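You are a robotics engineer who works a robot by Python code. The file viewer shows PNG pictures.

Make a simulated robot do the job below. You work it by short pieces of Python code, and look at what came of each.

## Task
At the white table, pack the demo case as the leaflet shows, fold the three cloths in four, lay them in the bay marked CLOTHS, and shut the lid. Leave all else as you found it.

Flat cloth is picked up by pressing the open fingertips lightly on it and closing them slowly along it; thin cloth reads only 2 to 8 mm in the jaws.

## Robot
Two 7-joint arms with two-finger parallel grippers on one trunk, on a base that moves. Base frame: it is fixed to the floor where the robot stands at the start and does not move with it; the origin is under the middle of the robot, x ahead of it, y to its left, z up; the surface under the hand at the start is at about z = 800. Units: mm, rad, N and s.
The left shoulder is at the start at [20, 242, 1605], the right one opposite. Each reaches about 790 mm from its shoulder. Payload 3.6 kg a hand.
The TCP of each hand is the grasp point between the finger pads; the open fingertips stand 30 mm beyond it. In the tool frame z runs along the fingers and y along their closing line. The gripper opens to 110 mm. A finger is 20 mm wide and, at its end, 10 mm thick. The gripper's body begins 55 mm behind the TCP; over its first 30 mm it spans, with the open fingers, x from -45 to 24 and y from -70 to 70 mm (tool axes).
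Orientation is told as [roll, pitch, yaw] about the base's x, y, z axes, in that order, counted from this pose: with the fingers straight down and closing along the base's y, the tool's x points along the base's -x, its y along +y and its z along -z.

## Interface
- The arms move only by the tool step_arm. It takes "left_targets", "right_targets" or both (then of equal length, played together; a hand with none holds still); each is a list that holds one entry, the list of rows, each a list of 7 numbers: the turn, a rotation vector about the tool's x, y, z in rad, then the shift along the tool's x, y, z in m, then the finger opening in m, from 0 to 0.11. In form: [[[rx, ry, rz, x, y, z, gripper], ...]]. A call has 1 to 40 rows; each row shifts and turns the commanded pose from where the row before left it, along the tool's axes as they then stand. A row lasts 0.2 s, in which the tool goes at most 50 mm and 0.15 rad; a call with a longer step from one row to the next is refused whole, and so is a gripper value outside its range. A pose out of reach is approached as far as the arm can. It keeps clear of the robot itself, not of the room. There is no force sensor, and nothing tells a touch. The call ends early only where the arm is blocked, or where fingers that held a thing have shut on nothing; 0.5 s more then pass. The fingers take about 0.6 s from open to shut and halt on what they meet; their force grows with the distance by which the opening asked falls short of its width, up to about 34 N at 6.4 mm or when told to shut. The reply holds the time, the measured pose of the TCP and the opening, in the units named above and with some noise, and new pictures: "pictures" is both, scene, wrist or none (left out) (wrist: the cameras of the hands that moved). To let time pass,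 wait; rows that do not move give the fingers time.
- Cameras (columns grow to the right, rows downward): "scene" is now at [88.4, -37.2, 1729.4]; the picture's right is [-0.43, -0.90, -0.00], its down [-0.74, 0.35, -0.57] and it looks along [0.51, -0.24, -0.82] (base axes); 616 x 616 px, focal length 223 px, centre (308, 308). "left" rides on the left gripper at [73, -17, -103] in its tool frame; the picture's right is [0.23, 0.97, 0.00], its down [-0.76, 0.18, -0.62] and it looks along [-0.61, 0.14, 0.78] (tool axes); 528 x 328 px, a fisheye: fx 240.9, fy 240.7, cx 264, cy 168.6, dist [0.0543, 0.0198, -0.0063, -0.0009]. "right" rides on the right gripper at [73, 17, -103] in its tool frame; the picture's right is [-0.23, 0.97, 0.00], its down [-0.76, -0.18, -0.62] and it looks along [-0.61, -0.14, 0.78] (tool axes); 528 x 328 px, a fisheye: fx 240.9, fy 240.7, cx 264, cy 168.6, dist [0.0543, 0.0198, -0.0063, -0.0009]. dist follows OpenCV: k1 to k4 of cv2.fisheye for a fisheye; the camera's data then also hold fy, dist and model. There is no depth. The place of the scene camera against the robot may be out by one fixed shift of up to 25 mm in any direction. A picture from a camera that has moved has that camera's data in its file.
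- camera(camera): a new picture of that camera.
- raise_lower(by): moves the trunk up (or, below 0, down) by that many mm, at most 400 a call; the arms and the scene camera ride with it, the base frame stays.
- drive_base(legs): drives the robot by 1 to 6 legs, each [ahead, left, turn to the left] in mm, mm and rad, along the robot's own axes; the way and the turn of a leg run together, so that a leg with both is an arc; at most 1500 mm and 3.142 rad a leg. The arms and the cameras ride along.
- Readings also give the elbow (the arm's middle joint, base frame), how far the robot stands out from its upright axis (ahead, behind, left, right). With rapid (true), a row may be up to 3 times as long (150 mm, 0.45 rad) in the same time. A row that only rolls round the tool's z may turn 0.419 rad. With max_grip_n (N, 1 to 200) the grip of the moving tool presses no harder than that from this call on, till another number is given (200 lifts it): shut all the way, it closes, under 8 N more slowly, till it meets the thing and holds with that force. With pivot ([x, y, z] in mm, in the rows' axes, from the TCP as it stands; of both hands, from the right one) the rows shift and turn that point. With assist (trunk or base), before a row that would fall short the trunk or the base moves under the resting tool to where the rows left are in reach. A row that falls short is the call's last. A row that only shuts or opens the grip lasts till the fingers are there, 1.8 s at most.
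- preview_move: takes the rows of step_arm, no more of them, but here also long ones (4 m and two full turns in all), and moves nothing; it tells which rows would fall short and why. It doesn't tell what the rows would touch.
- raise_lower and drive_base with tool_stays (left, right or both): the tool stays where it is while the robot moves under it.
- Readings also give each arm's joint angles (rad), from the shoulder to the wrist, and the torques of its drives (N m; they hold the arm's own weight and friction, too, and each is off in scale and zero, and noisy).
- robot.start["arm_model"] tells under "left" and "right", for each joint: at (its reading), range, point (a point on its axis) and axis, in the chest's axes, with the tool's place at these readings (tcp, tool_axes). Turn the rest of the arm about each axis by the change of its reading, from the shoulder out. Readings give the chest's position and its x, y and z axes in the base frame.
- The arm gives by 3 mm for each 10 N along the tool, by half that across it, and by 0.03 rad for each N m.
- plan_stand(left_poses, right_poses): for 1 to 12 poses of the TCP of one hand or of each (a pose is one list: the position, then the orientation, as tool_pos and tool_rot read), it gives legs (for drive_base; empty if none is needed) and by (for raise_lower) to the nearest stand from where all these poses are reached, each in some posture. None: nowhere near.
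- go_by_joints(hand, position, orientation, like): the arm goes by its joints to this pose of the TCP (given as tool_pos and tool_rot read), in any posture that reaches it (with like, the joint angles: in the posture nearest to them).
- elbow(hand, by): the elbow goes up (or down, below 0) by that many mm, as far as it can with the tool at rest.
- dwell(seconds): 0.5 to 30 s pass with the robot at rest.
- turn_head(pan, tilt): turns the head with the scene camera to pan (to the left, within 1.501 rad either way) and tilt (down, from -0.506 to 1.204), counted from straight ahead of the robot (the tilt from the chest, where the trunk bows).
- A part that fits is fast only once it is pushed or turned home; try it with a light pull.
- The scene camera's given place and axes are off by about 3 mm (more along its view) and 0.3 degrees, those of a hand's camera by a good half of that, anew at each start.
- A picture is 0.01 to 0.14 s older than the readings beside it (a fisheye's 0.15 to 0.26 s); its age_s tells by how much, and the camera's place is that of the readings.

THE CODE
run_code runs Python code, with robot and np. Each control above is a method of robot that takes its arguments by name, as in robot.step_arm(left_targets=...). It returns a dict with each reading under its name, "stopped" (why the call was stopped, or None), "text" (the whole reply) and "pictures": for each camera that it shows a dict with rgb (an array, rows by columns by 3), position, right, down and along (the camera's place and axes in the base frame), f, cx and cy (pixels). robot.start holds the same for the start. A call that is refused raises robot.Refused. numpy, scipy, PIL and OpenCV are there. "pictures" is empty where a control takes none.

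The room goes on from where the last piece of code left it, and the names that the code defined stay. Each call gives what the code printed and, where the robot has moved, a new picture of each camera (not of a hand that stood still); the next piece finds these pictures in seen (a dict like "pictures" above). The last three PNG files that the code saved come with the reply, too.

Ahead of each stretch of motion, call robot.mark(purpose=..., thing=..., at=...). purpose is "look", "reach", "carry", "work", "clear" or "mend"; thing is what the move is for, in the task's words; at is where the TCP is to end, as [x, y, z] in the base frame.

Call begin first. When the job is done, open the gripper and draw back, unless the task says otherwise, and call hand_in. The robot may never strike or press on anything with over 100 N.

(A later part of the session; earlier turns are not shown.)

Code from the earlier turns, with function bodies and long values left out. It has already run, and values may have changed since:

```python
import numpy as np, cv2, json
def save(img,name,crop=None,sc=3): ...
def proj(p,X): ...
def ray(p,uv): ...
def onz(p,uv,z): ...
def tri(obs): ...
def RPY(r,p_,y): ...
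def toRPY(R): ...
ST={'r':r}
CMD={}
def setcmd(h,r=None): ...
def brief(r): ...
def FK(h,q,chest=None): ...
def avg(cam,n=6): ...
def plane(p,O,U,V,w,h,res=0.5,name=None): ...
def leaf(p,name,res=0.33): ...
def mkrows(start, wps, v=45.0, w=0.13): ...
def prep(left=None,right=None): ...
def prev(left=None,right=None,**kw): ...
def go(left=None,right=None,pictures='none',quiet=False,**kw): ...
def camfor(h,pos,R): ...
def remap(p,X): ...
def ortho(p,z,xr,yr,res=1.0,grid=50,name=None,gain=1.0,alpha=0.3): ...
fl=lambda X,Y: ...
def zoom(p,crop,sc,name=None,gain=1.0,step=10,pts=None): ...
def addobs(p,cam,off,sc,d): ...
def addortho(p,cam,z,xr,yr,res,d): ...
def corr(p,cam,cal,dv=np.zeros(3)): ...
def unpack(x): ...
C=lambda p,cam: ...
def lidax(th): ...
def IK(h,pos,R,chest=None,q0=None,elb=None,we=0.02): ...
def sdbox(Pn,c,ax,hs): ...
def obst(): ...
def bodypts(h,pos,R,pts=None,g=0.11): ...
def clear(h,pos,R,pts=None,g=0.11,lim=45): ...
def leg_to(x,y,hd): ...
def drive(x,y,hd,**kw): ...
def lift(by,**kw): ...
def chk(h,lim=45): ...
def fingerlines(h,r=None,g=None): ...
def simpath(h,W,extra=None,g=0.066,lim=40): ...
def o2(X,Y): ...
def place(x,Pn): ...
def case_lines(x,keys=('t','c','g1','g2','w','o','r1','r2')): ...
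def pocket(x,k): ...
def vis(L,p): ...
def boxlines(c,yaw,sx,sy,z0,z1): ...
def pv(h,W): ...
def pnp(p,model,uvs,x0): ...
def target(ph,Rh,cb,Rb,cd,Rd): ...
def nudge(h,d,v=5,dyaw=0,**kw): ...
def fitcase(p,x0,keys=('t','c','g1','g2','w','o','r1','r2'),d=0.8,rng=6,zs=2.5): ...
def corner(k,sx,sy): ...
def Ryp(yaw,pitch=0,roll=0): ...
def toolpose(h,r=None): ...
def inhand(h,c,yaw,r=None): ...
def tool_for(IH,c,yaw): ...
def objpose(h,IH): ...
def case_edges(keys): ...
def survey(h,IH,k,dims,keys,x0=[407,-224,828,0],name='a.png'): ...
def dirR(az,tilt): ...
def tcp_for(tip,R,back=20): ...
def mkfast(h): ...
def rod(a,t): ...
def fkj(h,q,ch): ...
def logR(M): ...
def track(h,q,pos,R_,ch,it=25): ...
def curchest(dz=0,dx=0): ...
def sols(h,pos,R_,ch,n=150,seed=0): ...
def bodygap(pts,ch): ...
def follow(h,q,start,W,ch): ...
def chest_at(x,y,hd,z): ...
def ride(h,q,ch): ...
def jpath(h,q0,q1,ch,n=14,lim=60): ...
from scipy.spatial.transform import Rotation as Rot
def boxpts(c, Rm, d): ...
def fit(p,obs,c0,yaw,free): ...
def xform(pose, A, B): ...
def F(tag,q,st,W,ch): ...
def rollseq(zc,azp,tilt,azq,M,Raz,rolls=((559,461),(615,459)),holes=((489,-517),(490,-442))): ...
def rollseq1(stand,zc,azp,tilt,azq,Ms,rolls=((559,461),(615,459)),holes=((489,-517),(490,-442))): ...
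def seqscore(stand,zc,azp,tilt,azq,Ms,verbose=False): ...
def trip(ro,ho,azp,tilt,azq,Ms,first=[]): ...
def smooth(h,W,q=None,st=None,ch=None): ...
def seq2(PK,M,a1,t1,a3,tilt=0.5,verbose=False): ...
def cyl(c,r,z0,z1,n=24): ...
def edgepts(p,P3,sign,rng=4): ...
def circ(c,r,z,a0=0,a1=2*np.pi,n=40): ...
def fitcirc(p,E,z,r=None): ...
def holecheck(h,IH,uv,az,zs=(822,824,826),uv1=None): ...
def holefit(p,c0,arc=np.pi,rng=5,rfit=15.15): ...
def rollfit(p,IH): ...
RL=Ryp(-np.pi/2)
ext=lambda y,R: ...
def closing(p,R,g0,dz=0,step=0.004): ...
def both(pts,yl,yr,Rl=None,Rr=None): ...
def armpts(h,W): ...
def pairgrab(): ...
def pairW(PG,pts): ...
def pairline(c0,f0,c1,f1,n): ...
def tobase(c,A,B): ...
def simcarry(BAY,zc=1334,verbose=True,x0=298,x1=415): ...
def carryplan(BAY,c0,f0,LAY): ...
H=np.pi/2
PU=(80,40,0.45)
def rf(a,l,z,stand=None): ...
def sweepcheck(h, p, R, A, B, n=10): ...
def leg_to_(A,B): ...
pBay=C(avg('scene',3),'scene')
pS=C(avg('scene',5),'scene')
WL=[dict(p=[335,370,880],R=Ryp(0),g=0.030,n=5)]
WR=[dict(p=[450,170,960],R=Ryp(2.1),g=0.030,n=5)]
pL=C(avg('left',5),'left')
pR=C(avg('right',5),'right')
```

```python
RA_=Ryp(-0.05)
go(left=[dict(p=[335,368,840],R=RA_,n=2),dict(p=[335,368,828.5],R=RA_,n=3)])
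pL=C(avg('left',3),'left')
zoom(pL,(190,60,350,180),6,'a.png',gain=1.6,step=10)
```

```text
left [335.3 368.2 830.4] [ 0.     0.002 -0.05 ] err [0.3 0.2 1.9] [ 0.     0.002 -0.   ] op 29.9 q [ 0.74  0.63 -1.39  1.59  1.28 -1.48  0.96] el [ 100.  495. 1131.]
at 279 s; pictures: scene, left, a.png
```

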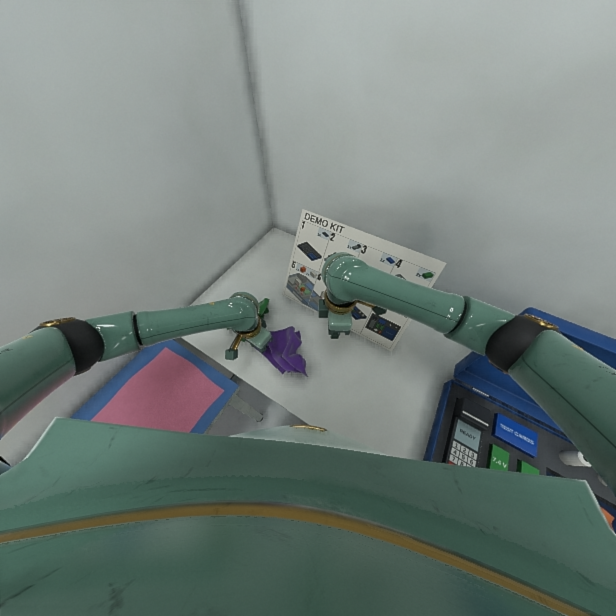

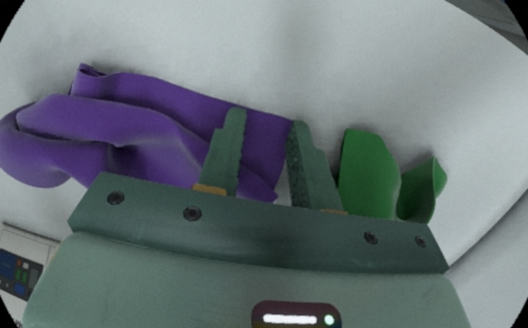

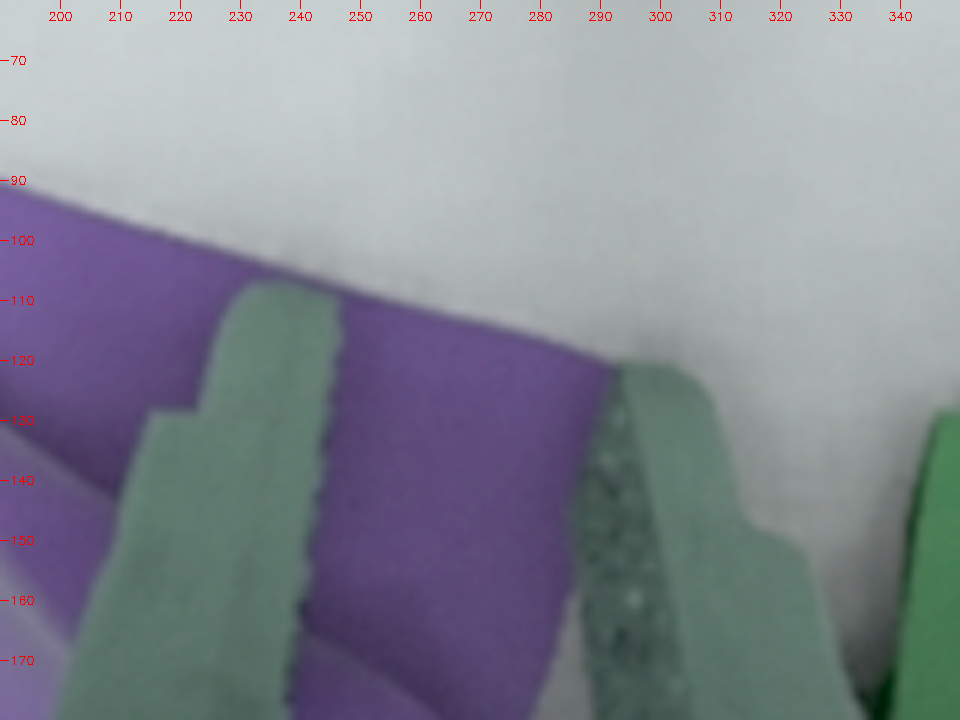

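```python
robot.mark(purpose='work',thing='purple cloth',at=[298,405,925])
go(left=closing([335,368,828.3],RA_,0.030))
if ST['r']['left_opening']>1.0:
    go(left=[dict(p=[333,370,855],R=RA_,n=2),dict(p=[298,405,925],R=Ryp(-0.62),n=5)])
pS=C(avg('scene',4),'scene'); pR=C(avg('right',4),'right')
zoom(pS,(200,280,360,420),7,'a.png',gain=1.5,step=20)
zoom(pR,(200,0,420,200),5,'b.png',gain=1.5,step=20)
```

```text
left [335.6 368.1 830.4] [ 0.     0.002 -0.049] err [0.6 0.1 2.1] [0.    0.002 0.001] op 8.3 q [ 0.74  0.63 -1.39  1.59  1.28 -1.48  0.96] el [ 100.  495. 1130.]
left [298.5 405.2 925.4] [ 0.004 -0.002 -0.62 ] err [0.5 0.2 0.4] [ 0.002 -0.004  0.   ] op 8.1 q [ 0.87  0.9  -1.38  1.96  1.47 -1.63  0.5 ] el [  57.  549. 1190.]
at 288 s; pictures: scene, left, a.png, b.png
```

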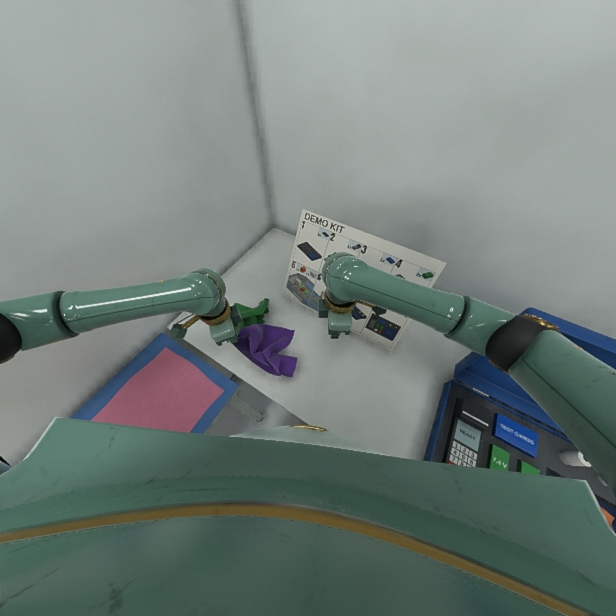

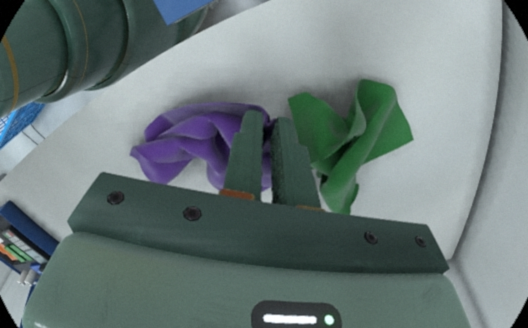

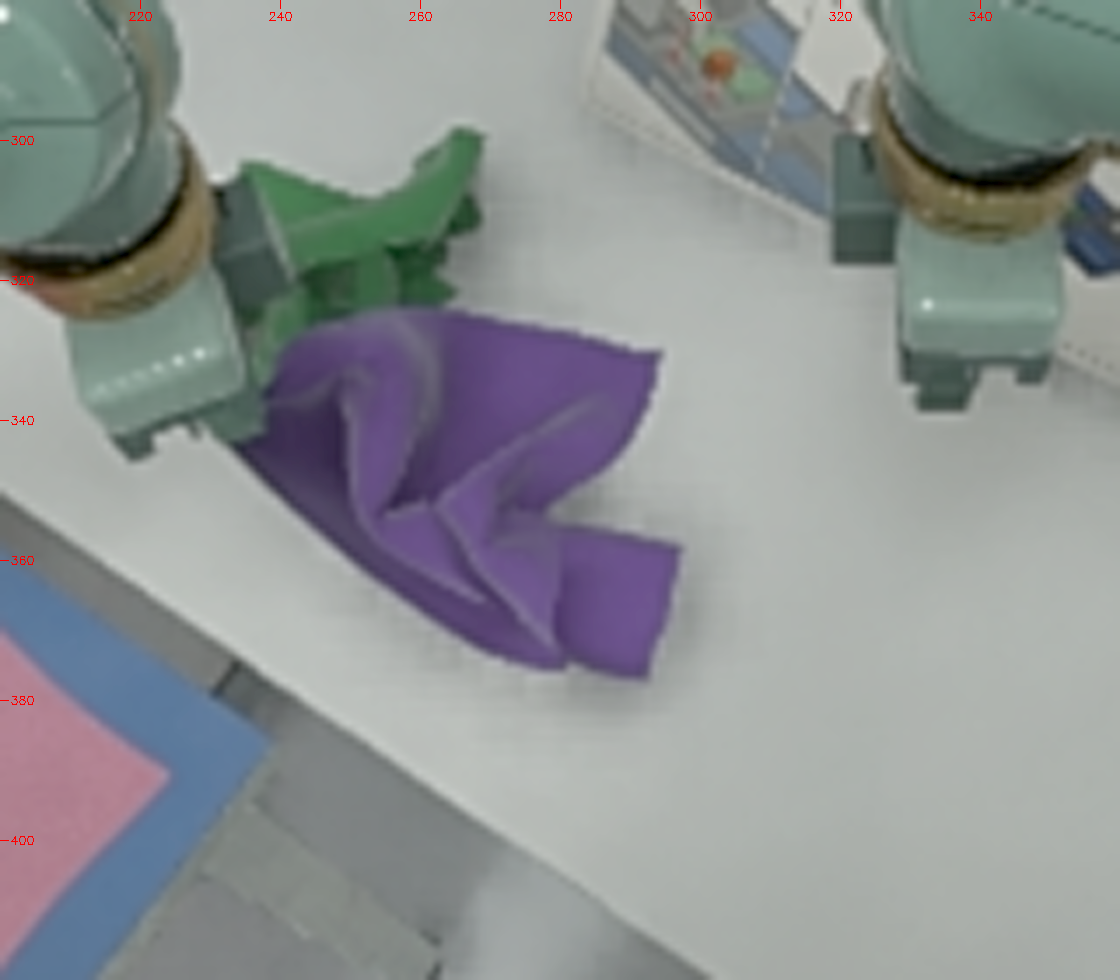

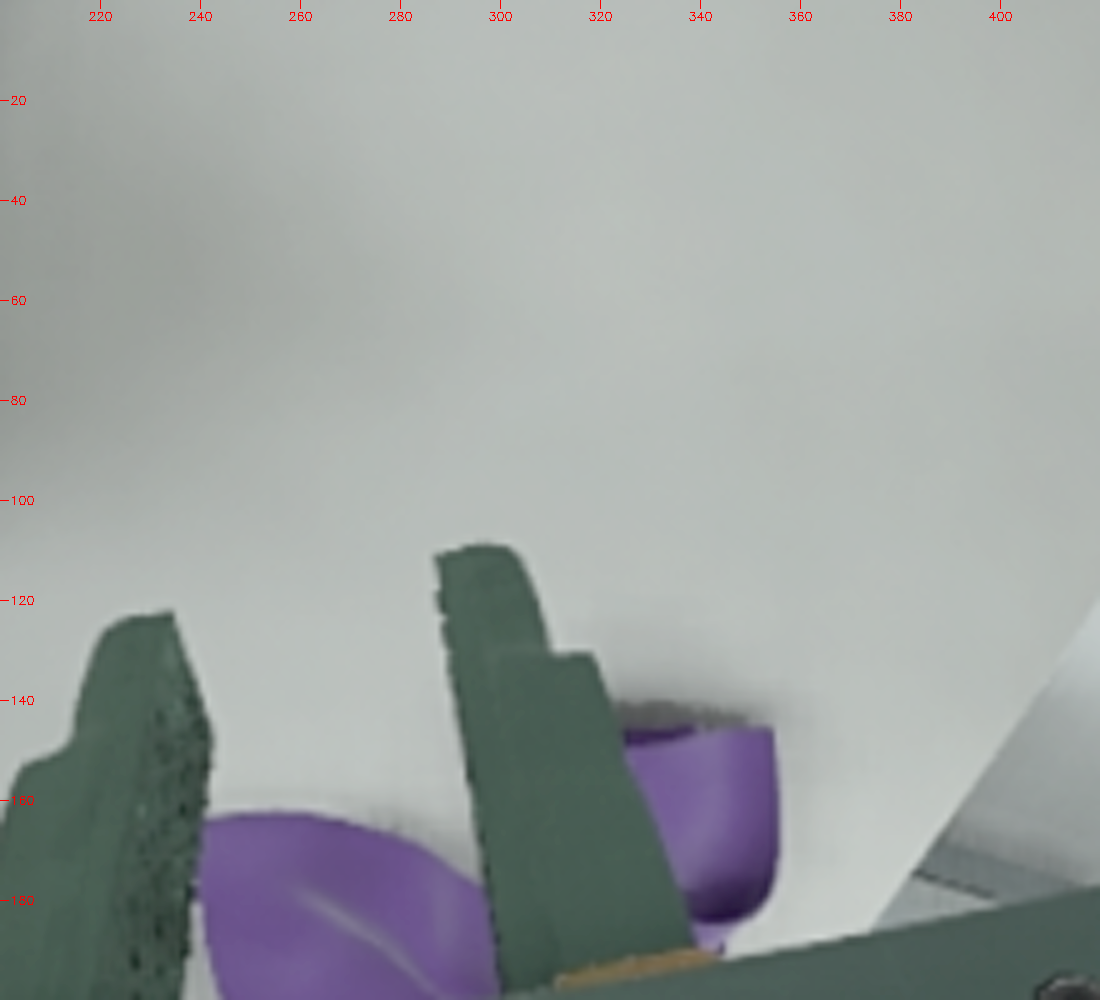

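```python
ortho(pS,801,(280,500),(160,460),res=0.3,grid=20,name='a.png',gain=1.6)
pL=C(avg('left',4),'left')
zoom(pL,(120,70,340,210),5,'b.png',gain=1.6,step=20)
print(onz(pS,(294.7,330.2),801))
```

```text
[447.72356132 304.0490714  801.        ]
at 288 s; pictures: a.png, b.png
```

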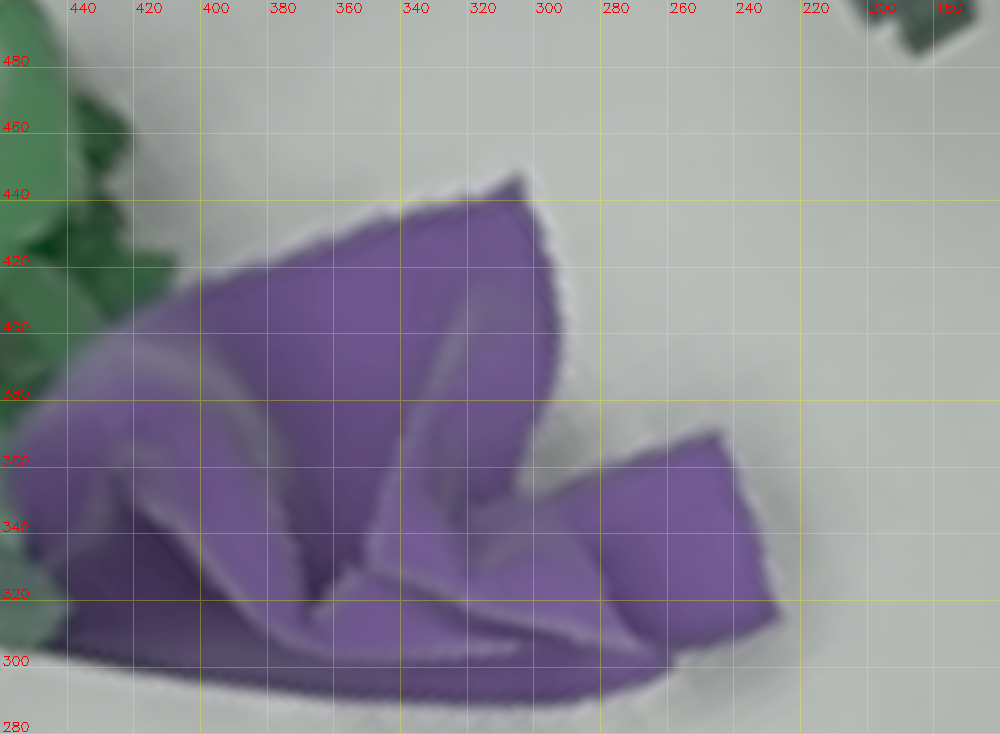

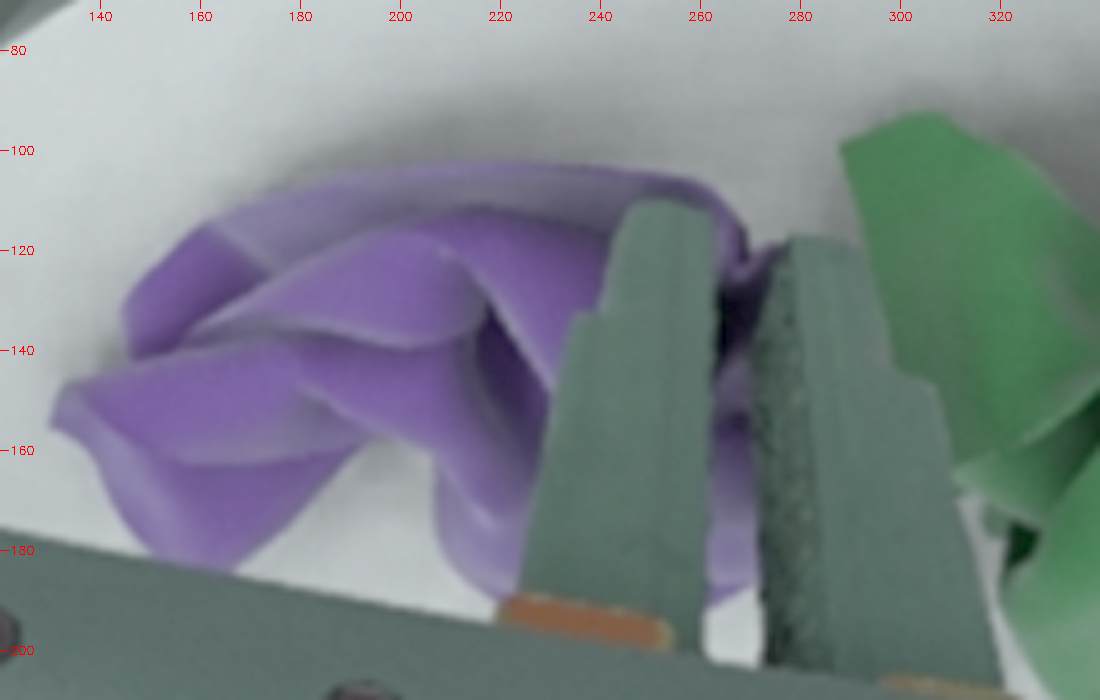

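```python
robot.mark(purpose='reach',thing='purple cloth',at=[422,310,830])
RB_=Ryp(1.86)
WR=[dict(p=[424,303,880],R=RB_,v=40)]
print(pv('right',WR+[dict(p=[422,310,828],R=RB_)]),smooth('right',WR+[dict(p=[422,310,828],R=RB_)]))
go(right=WR)
pR=C(avg('right',4),'right')
ortho(pR,801,(380,470),(270,360),res=0.125,grid=10,name='a.png',gain=1.6)
zoom(pR,(180,40,380,200),5,'b.png',gain=1.6,step=20)
```

```text
(6, "right hand would fall short: row 6 (row 6: the arm would meet the robot's body; short by 13.0 mm and 0.0 rad; the last pose is in reach with the trunk moved by -100.0 mm; with assist the robot looks for a place from which the rows") (np.float64(0.29), np.float64(0.0), 3.0, np.float64(4.0), array([ 0.93, -0.4 , -1.57,  0.4 ,  1.41, -1.3 , -0.13]), -19)
right [423.4 303.1 880. ] [0.    0.002 1.862] err [-0.6  0.1  0. ] [-0.002 -0.001  0.002] op 31.1 q [ 0.91 -0.23 -1.33  0.83  1.29 -1.65  0.13] el [ 381.   27. 1145.]
at 290 s; pictures: scene, right, a.png, b.png
```

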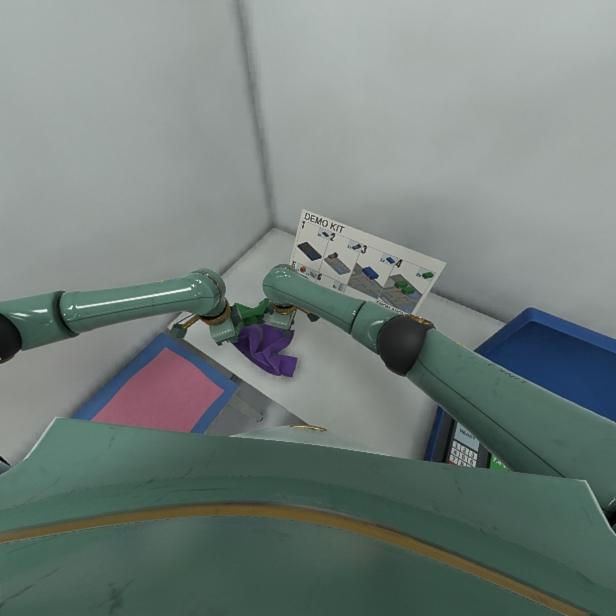

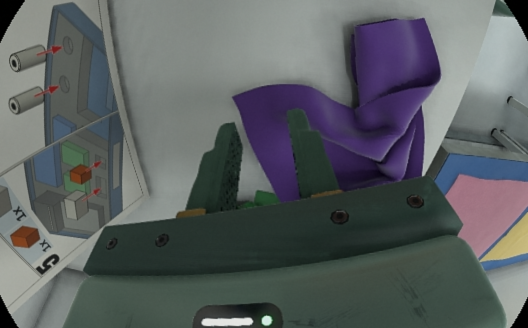

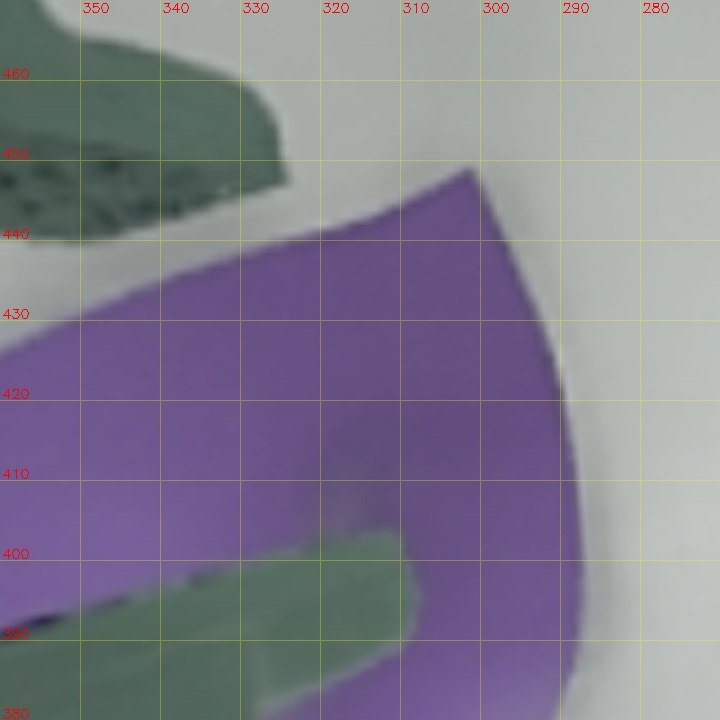

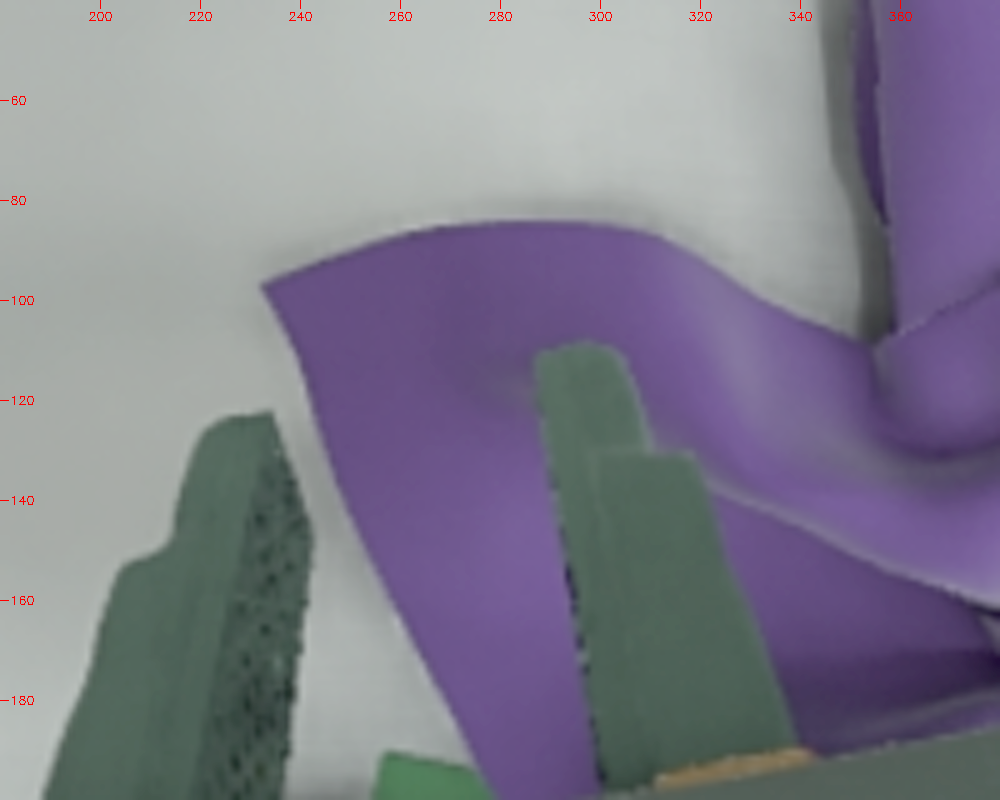

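```python
RB_=Ryp(1.92,-0.3)
WR=[dict(p=[424,298,842],R=RB_,n=3),dict(p=[424,298.5,829.3],R=RB_,n=3)]
print(pv('right',WR),smooth('right',WR))
if 'every' in pv('right',WR)[1]:
    go(right=WR)
    pR=C(avg('right',3),'right')
    zoom(pR,(190,60,350,180),6,'a.png',gain=1.6,step=10)
```

```text
(6, 'every row is in reach') (np.float64(0.13), np.float64(0.24), 0.1, np.float64(1.4), array([ 0.79, -0.09, -1.29,  0.89,  1.21, -1.22, -0.23]), 21)
right [423.  299.4 831.7] [ 0.    -0.307  1.919] err [-1.   0.9  2.4] [ 0.007  0.002 -0.001] op 29.4 q [ 0.78 -0.09 -1.28  0.9   1.2  -1.22 -0.22] el [ 385.  -21. 1110.]
at 292 s; pictures: scene, right, a.png
```

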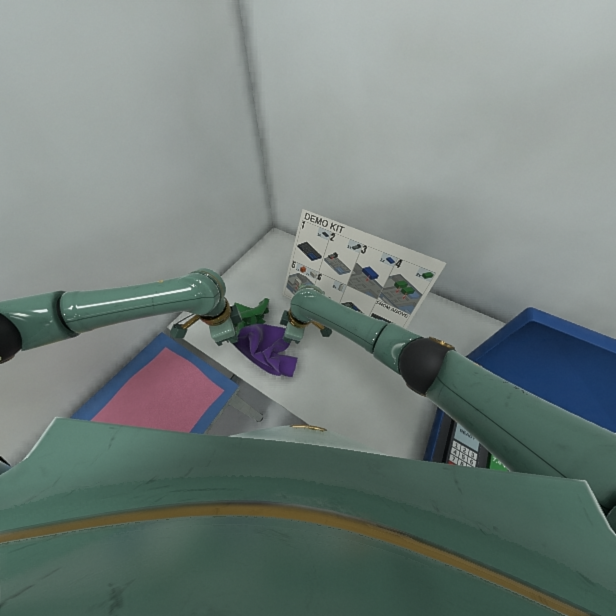

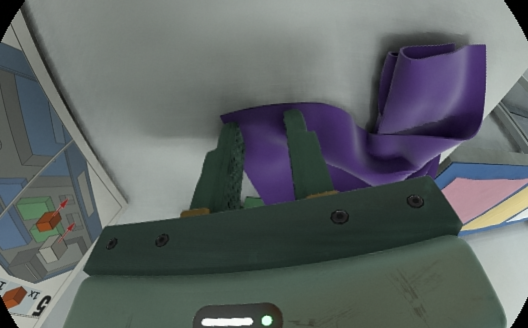

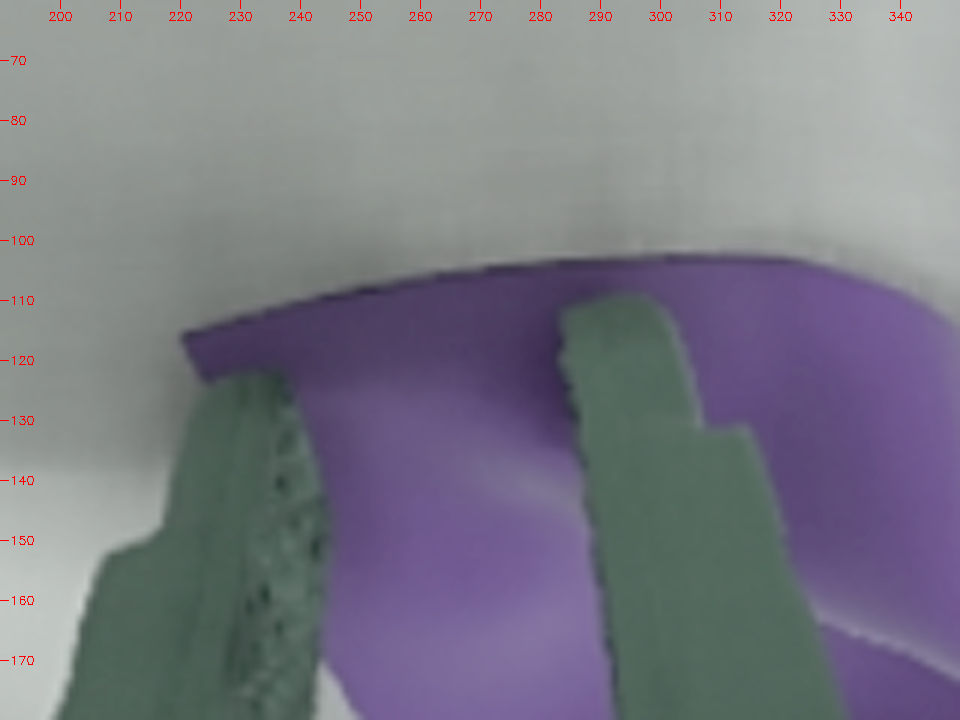

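```python
robot.mark(purpose='work',thing='purple cloth',at=[421,85,1100])
go(right=closing([424,298.5,829.3],RB_,0.030))
hd=ST['r']['robot x, y, heading'][2]
WL=[dict(p=[305,390,960],R=Ryp(-0.75),n=3),dict(p=rf(335,15+107,1100),R=Ryp(hd-H),n=6)]
WR=[dict(p=[425,275,890],R=RB_,n=3),dict(p=rf(335,15-111,1100),R=Ryp(hd+H,-0.15),n=6)]
prev(left=WL,right=WR); print(smooth('left',WL),smooth('right',WR))
pR=C(avg('right',3),'right')
zoom(pR,(190,60,350,180),6,'a.png',gain=1.6,step=10)
```

```text
right [423.5 299.7 832.6] [-0.004 -0.31   1.923] err [-0.5  1.2  3.3] [ 0.011 -0.     0.002] op 2.1 q [ 0.78 -0.08 -1.28  0.91  1.2  -1.22 -0.22] el [ 385.  -22. 1110.]
9 rows: every row is in reach
(np.float64(0.09), np.float64(0.3), 0.0, np.float64(2.3), array([ 1.34,  0.65, -1.43,  2.21,  2.08, -2.07,  0.67]), 119) (np.float64(0.22), np.float64(0.3), 0.0, np.float64(4.9), array([ 1.17,  0.62, -1.25,  2.21,  2.  , -2.05,  0.61]), 41)
at 294 s; pictures: scene, right, a.png
```

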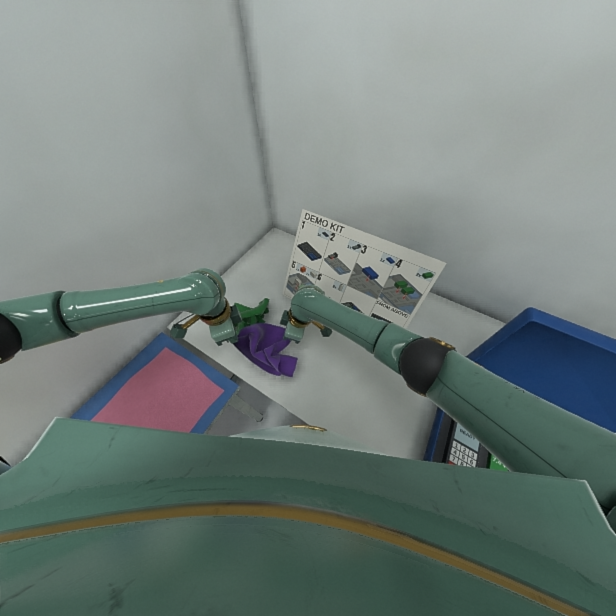

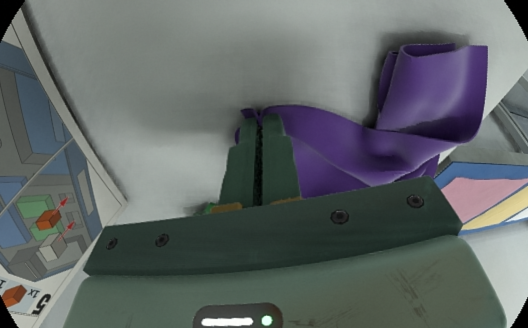

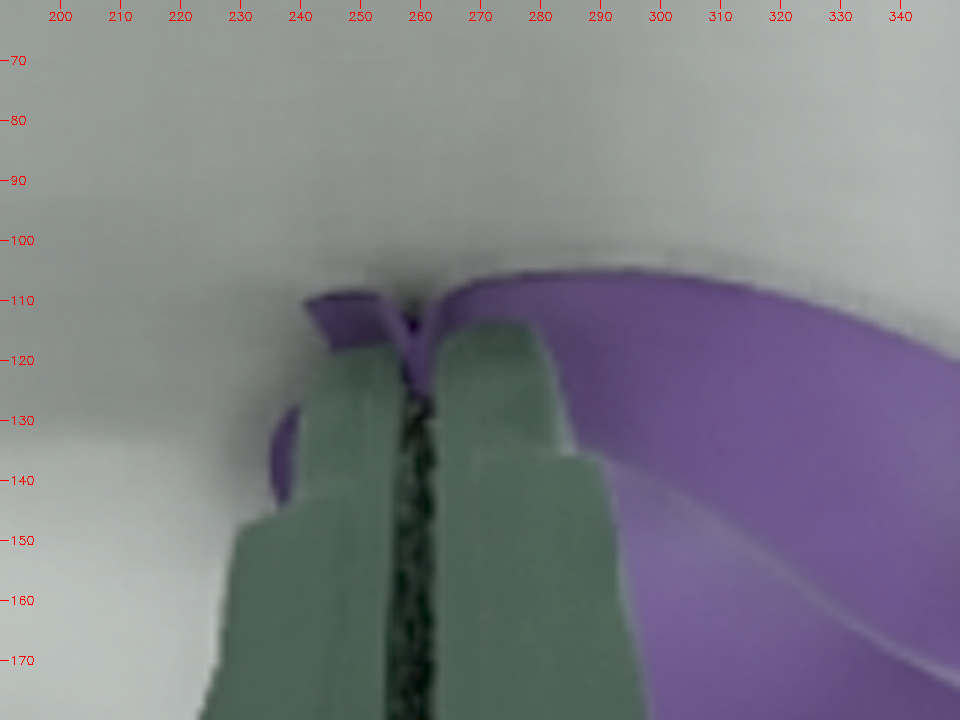

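```python
WL[-1]['n']=7; WR[-1]['n']=7
go(left=WL,right=WR)
pS=C(avg('scene',2),'scene')
zoom(pS,(190,250,430,450),4,'a.png',gain=1.5,step=20)
```

```text
left [ 326.2  294.3 1100.9] [-0.003  0.    -1.12 ] err [ 0.2 -0.3  0.9] [-0.001  0.003  0.002] op 7.8 q [ 1.36  0.66 -1.45  2.21  2.07 -2.04  0.66] el [ 168.  536. 1270.]
right [ 420.1   98.9 1100.2] [ 0.002 -0.152  2.016] err [-0.6  0.7  0.2] [ 0.001  0.003 -0.003] op 2.1 q [ 1.22  0.63 -1.31  2.21  1.99 -1.98  0.59] el [ 512. -201. 1237.]
at 299 s; pictures: scene, right, left, a.png
```

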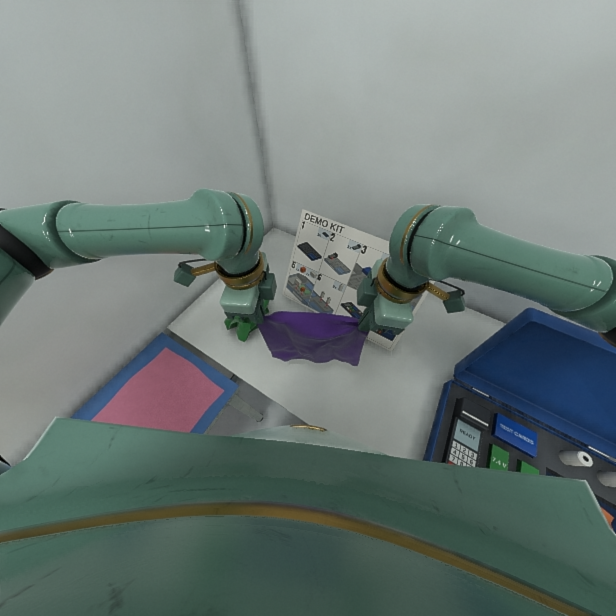

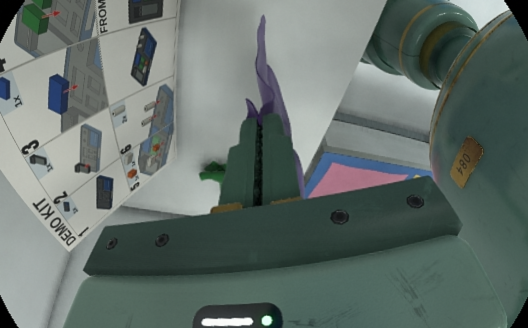

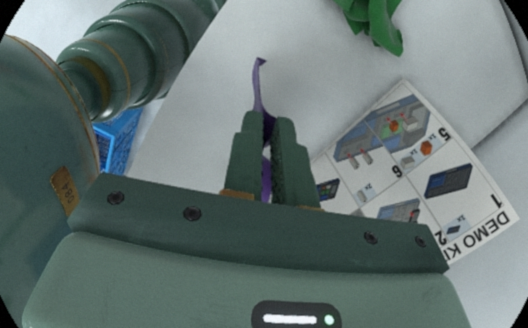

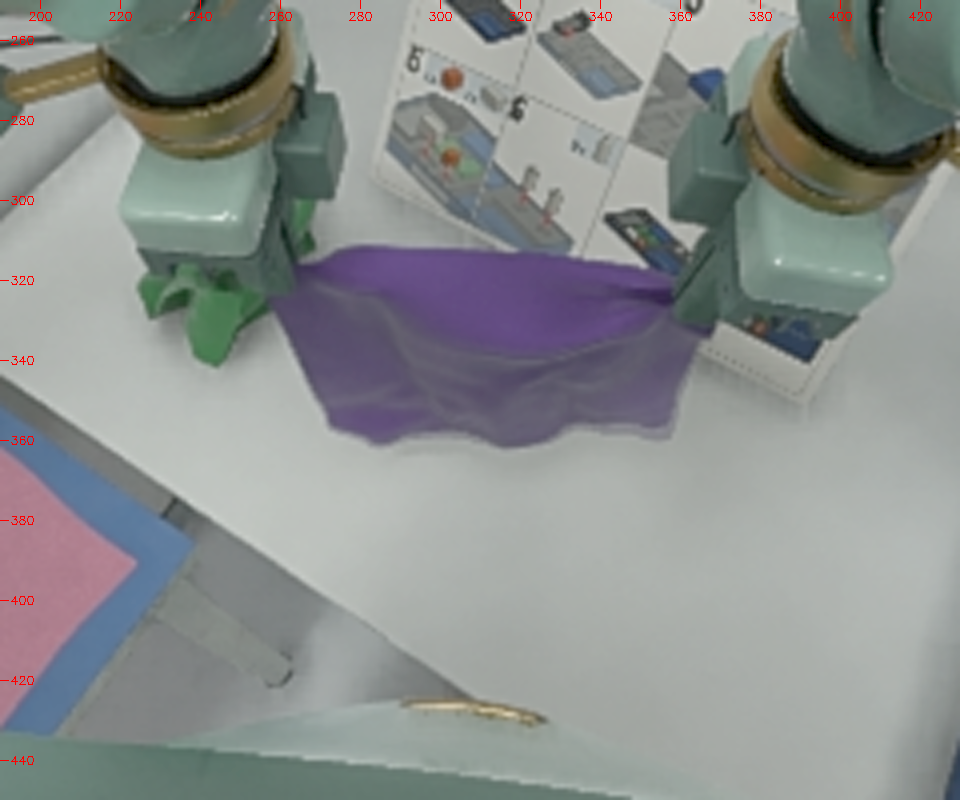

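```python
CST2=(-40,15,0.0)
robot.mark(purpose='carry',thing='purple cloth',at=[490,137,838])
drive(*CST2)
pS=C(avg('scene',2),'scene'); pL=C(avg('left',2),'left'); pR=C(avg('right',2),'right')
zoom(pS,(190,250,430,450),4,'a.png',gain=1.5,step=20)
```

```text
leg [-120.68    2.42   -0.45] base [-40.6, 19.1, -0.006] [390.0, 310.0, 470.0, 470.0] chest [-19.6, 16.4, 1335.0]
left [ 296.6  137.2 1100. ] [-0.005  0.    -1.572] op 7.6 q [ 1.36  0.66 -1.45  2.21  2.07 -2.04  0.65] el [ 259.  423. 1270.]
right [ 294.9  -79.8 1099.8] [ 0.003 -0.152  1.564] op 2.1 q [ 1.22  0.63 -1.31  2.21  1.99 -1.98  0.59] el [ 245. -390. 1237.]
stopped: None t 300.8
at 303 s; pictures: scene, right, left, a.png
```

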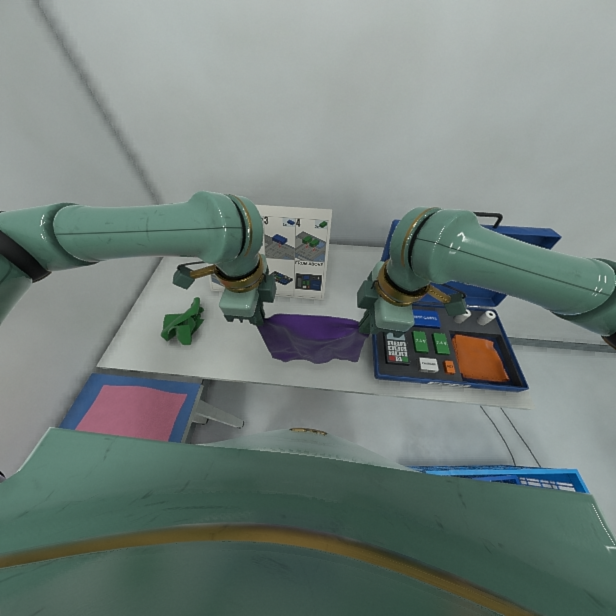

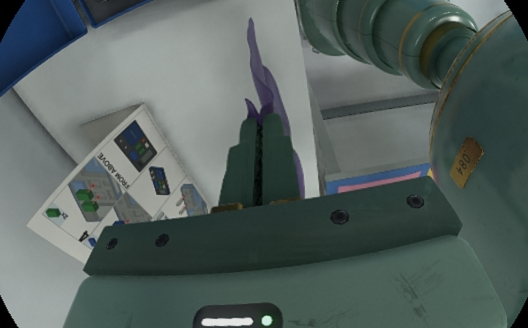

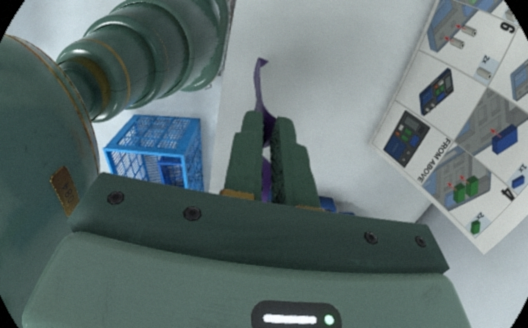

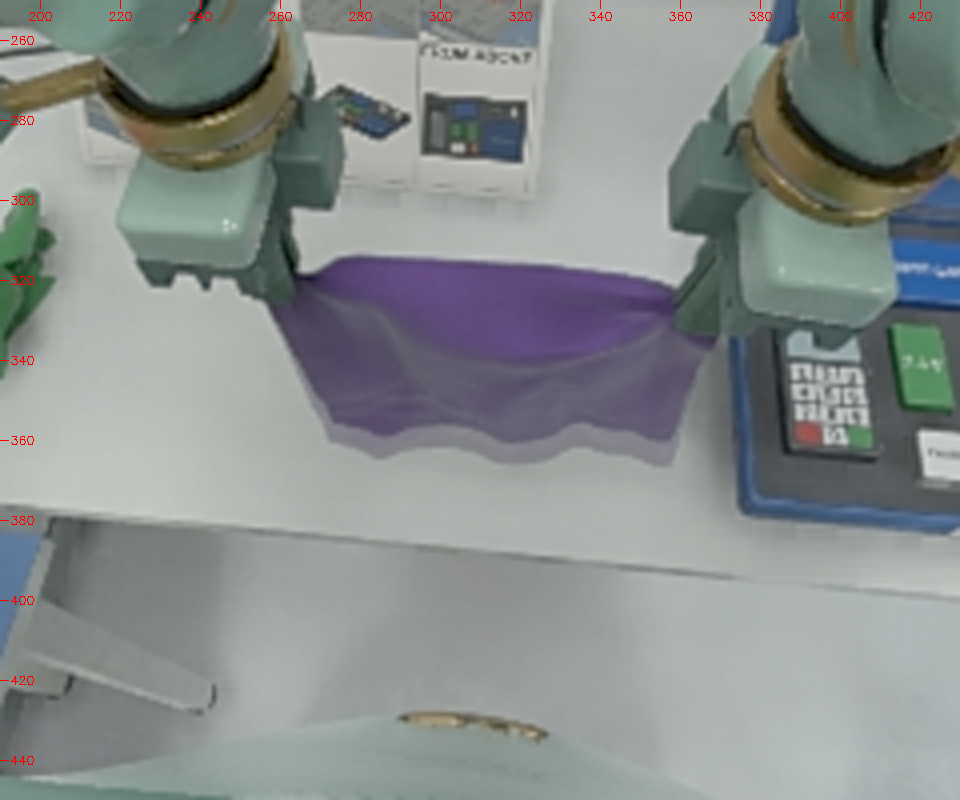

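```python
RRl=Ryp(H,-0.12)
LF=[(268,1085,2),(268,1062,1),(330,1008,3),(420,928,4),(482,866,3),(494,838,2)]
B=both(LF,150,-74.5,RL,RRl)
prev(**B); print(smooth('left',B['left']),smooth('right',B['right']))
print(clear('left',np.array([494,150,838.]),RL,g=0.03,lim=50),clear('right',np.array([494,-74.5,838.]),RRl,g=0.03,lim=50))
```

```text
15 rows: every row is in reach
(np.float64(0.23), np.float64(0.19), 0.1, np.float64(5.8), array([ 0.98,  0.11, -1.28,  0.62,  1.41, -1.39, -0.64]), 74) (np.float64(0.25), np.float64(0.24), 0.2, np.float64(6.0), array([ 0.97, -0.02, -1.16,  0.46,  1.4 , -1.31, -0.78]), 53)
[(8, 'fing', 'table'), (32, 'body', 'leaf'), (32, 'fing', 'leaf')] [(7, 'fing', 'table'), (45, 'body', 'lid'), (45, 'wrist', 'lid')]
at 304 s; pictures: scene
```

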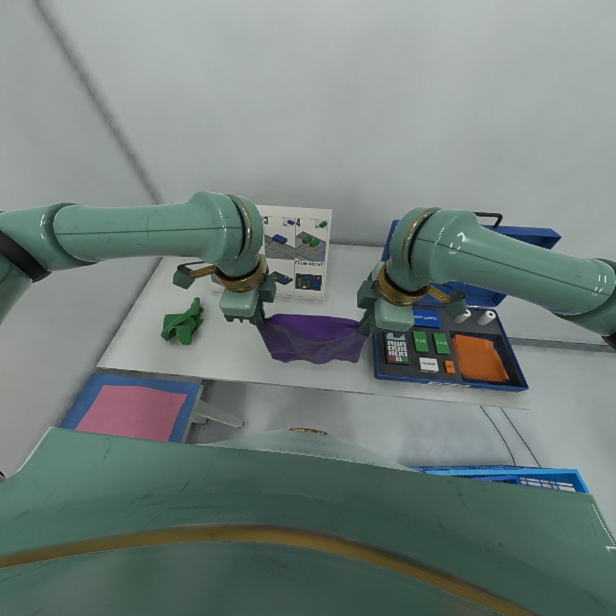

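```python
def bothT(pts,yl,yr,Rl,Rr):
    WL=[];WR=[]
    for x,z,n,t in pts:
        Ry=Rot.from_euler('y',t).as_matrix()
        WL.append(dict(p=[x,yl,z],R=Ry@Rl,n=n)); WR.append(dict(p=[x,yr,z],R=Ry@Rr,n=n))
    return dict(left=WL,right=WR)
LF=[(262,1082,3,0.15),(262,1064,1,0.15),(330,1008,3,0.15),(420,928,4,0.1),(484,866,3,0.03),(496,838,2,0)]
B=bothT(LF,150,-74.5,RL,RRl)
o=prev(**B)
if 'every' in o['text']:
    go(**B)
    pS=C(avg('scene',2),'scene')
    ortho(pS,801,(220,560),(-160,220),res=0.4,grid=20,name='a.png',gain=1.5)
```

```text
16 rows: every row is in reach
!! time_s: 304.5
left_tool_pos: [263.4, 149.0, 1084.1]
left_tool_rot: [-0.133, -0.002, -1.571]
left_opening: 0.0
left_joint angles: [1.318, 0.703, -1.473, 2.243, 2.129, -2.007, 0.632]
left_joint torques: [14.73, 0.06, 5.6, 1.98, 0.22, -0.14, 0.0]
left_elbow: [248.1, 435.9, 1261.2]
right_tool_pos: [263.1, -75.2, 1083.8]
right_tool_rot: [0.14, -0.12, 1.557]
right_opening: 2.1
right_joint angles: [1.215, 0.607, -1.368, 2.197, 2.073, -1.976, 0.623]
right_joint torques: [12.12, 0.24, 4.46, 0.69, 0.12, 0.03, -0.02]
right_elbow: [247.8, -381.9, 1232.9]
left joints allow a turn about the tool's z of: [4.189, -2.967]
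right joints allow a turn about the tool's z of: [2.618, -4.014]
trunk travel left (down, up): [-449.0, 314.0]
robot x, y, heading: [-40.7, 19.1, -0.006]
stands out: [390.0, 310.0, 480.0, 460.0]
chest position: [-21.2, 16.4, 1335.2]
chest axes: [[0.9988, -0.0083, -0.0477], [0.0083, 1.0, -0.0001], [0.0477, -0.0003, 0.9989]]
head pan, tilt: [0.099, 1.0]
stopped in row 3 (left hand): the held thing left the tool; the commanded pose is now the measured one
at 305 s; pictures: scene, right, left, a.png
```

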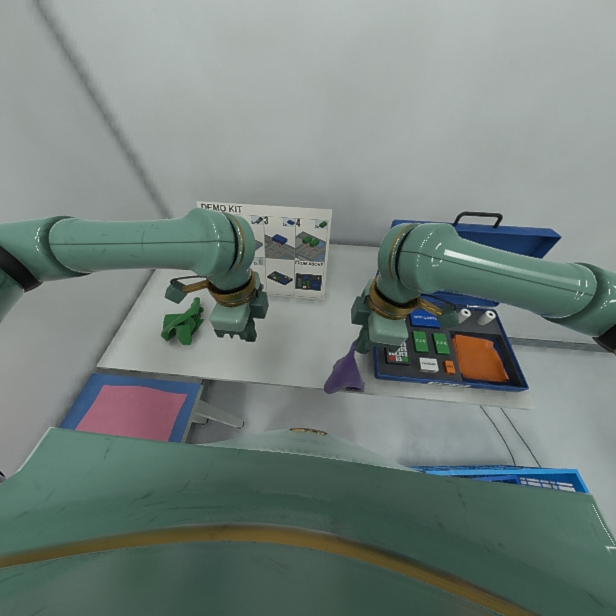

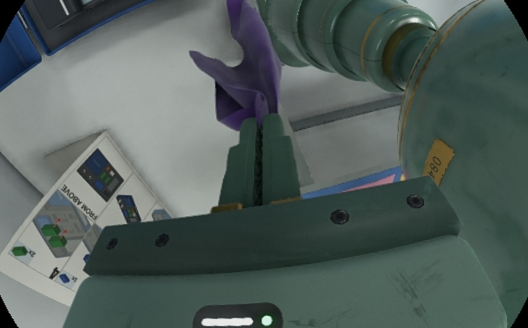

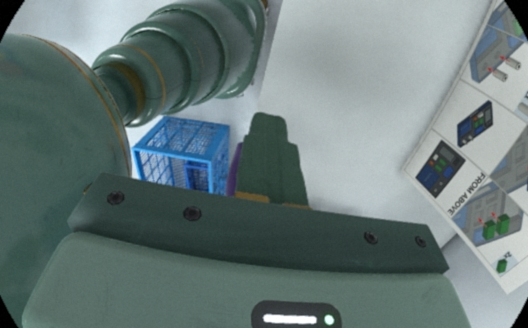

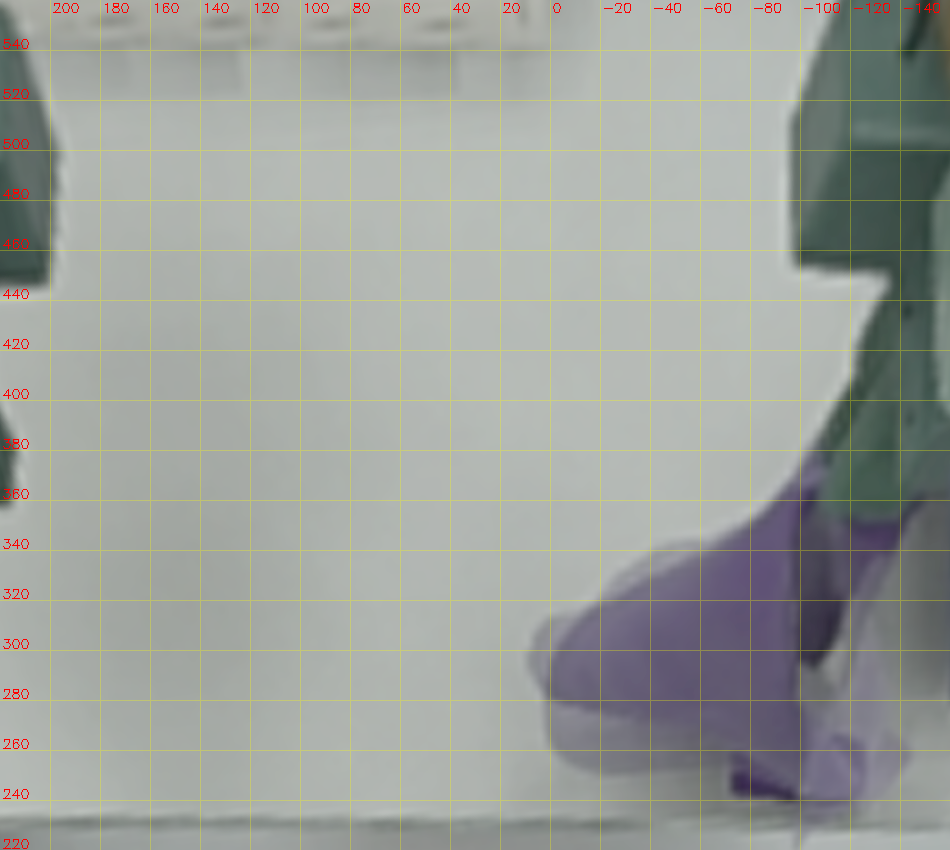

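```python
print(CMD['left'][2],CMD['right'][2])
CMD['right'][2]=0.0
import time; time.sleep(1.5)
pS=C(avg('scene',1),'scene'); pR=C(avg('right',1),'right')
zoom(pS,(300,320,400,420),9,'a.png',gain=1.7,step=10)
zoom(pR,(170,0,330,150),6,'b.png',gain=1.7,step=10)
```

```text
0.0 0.0
at 308 s; pictures: a.png, b.png
```

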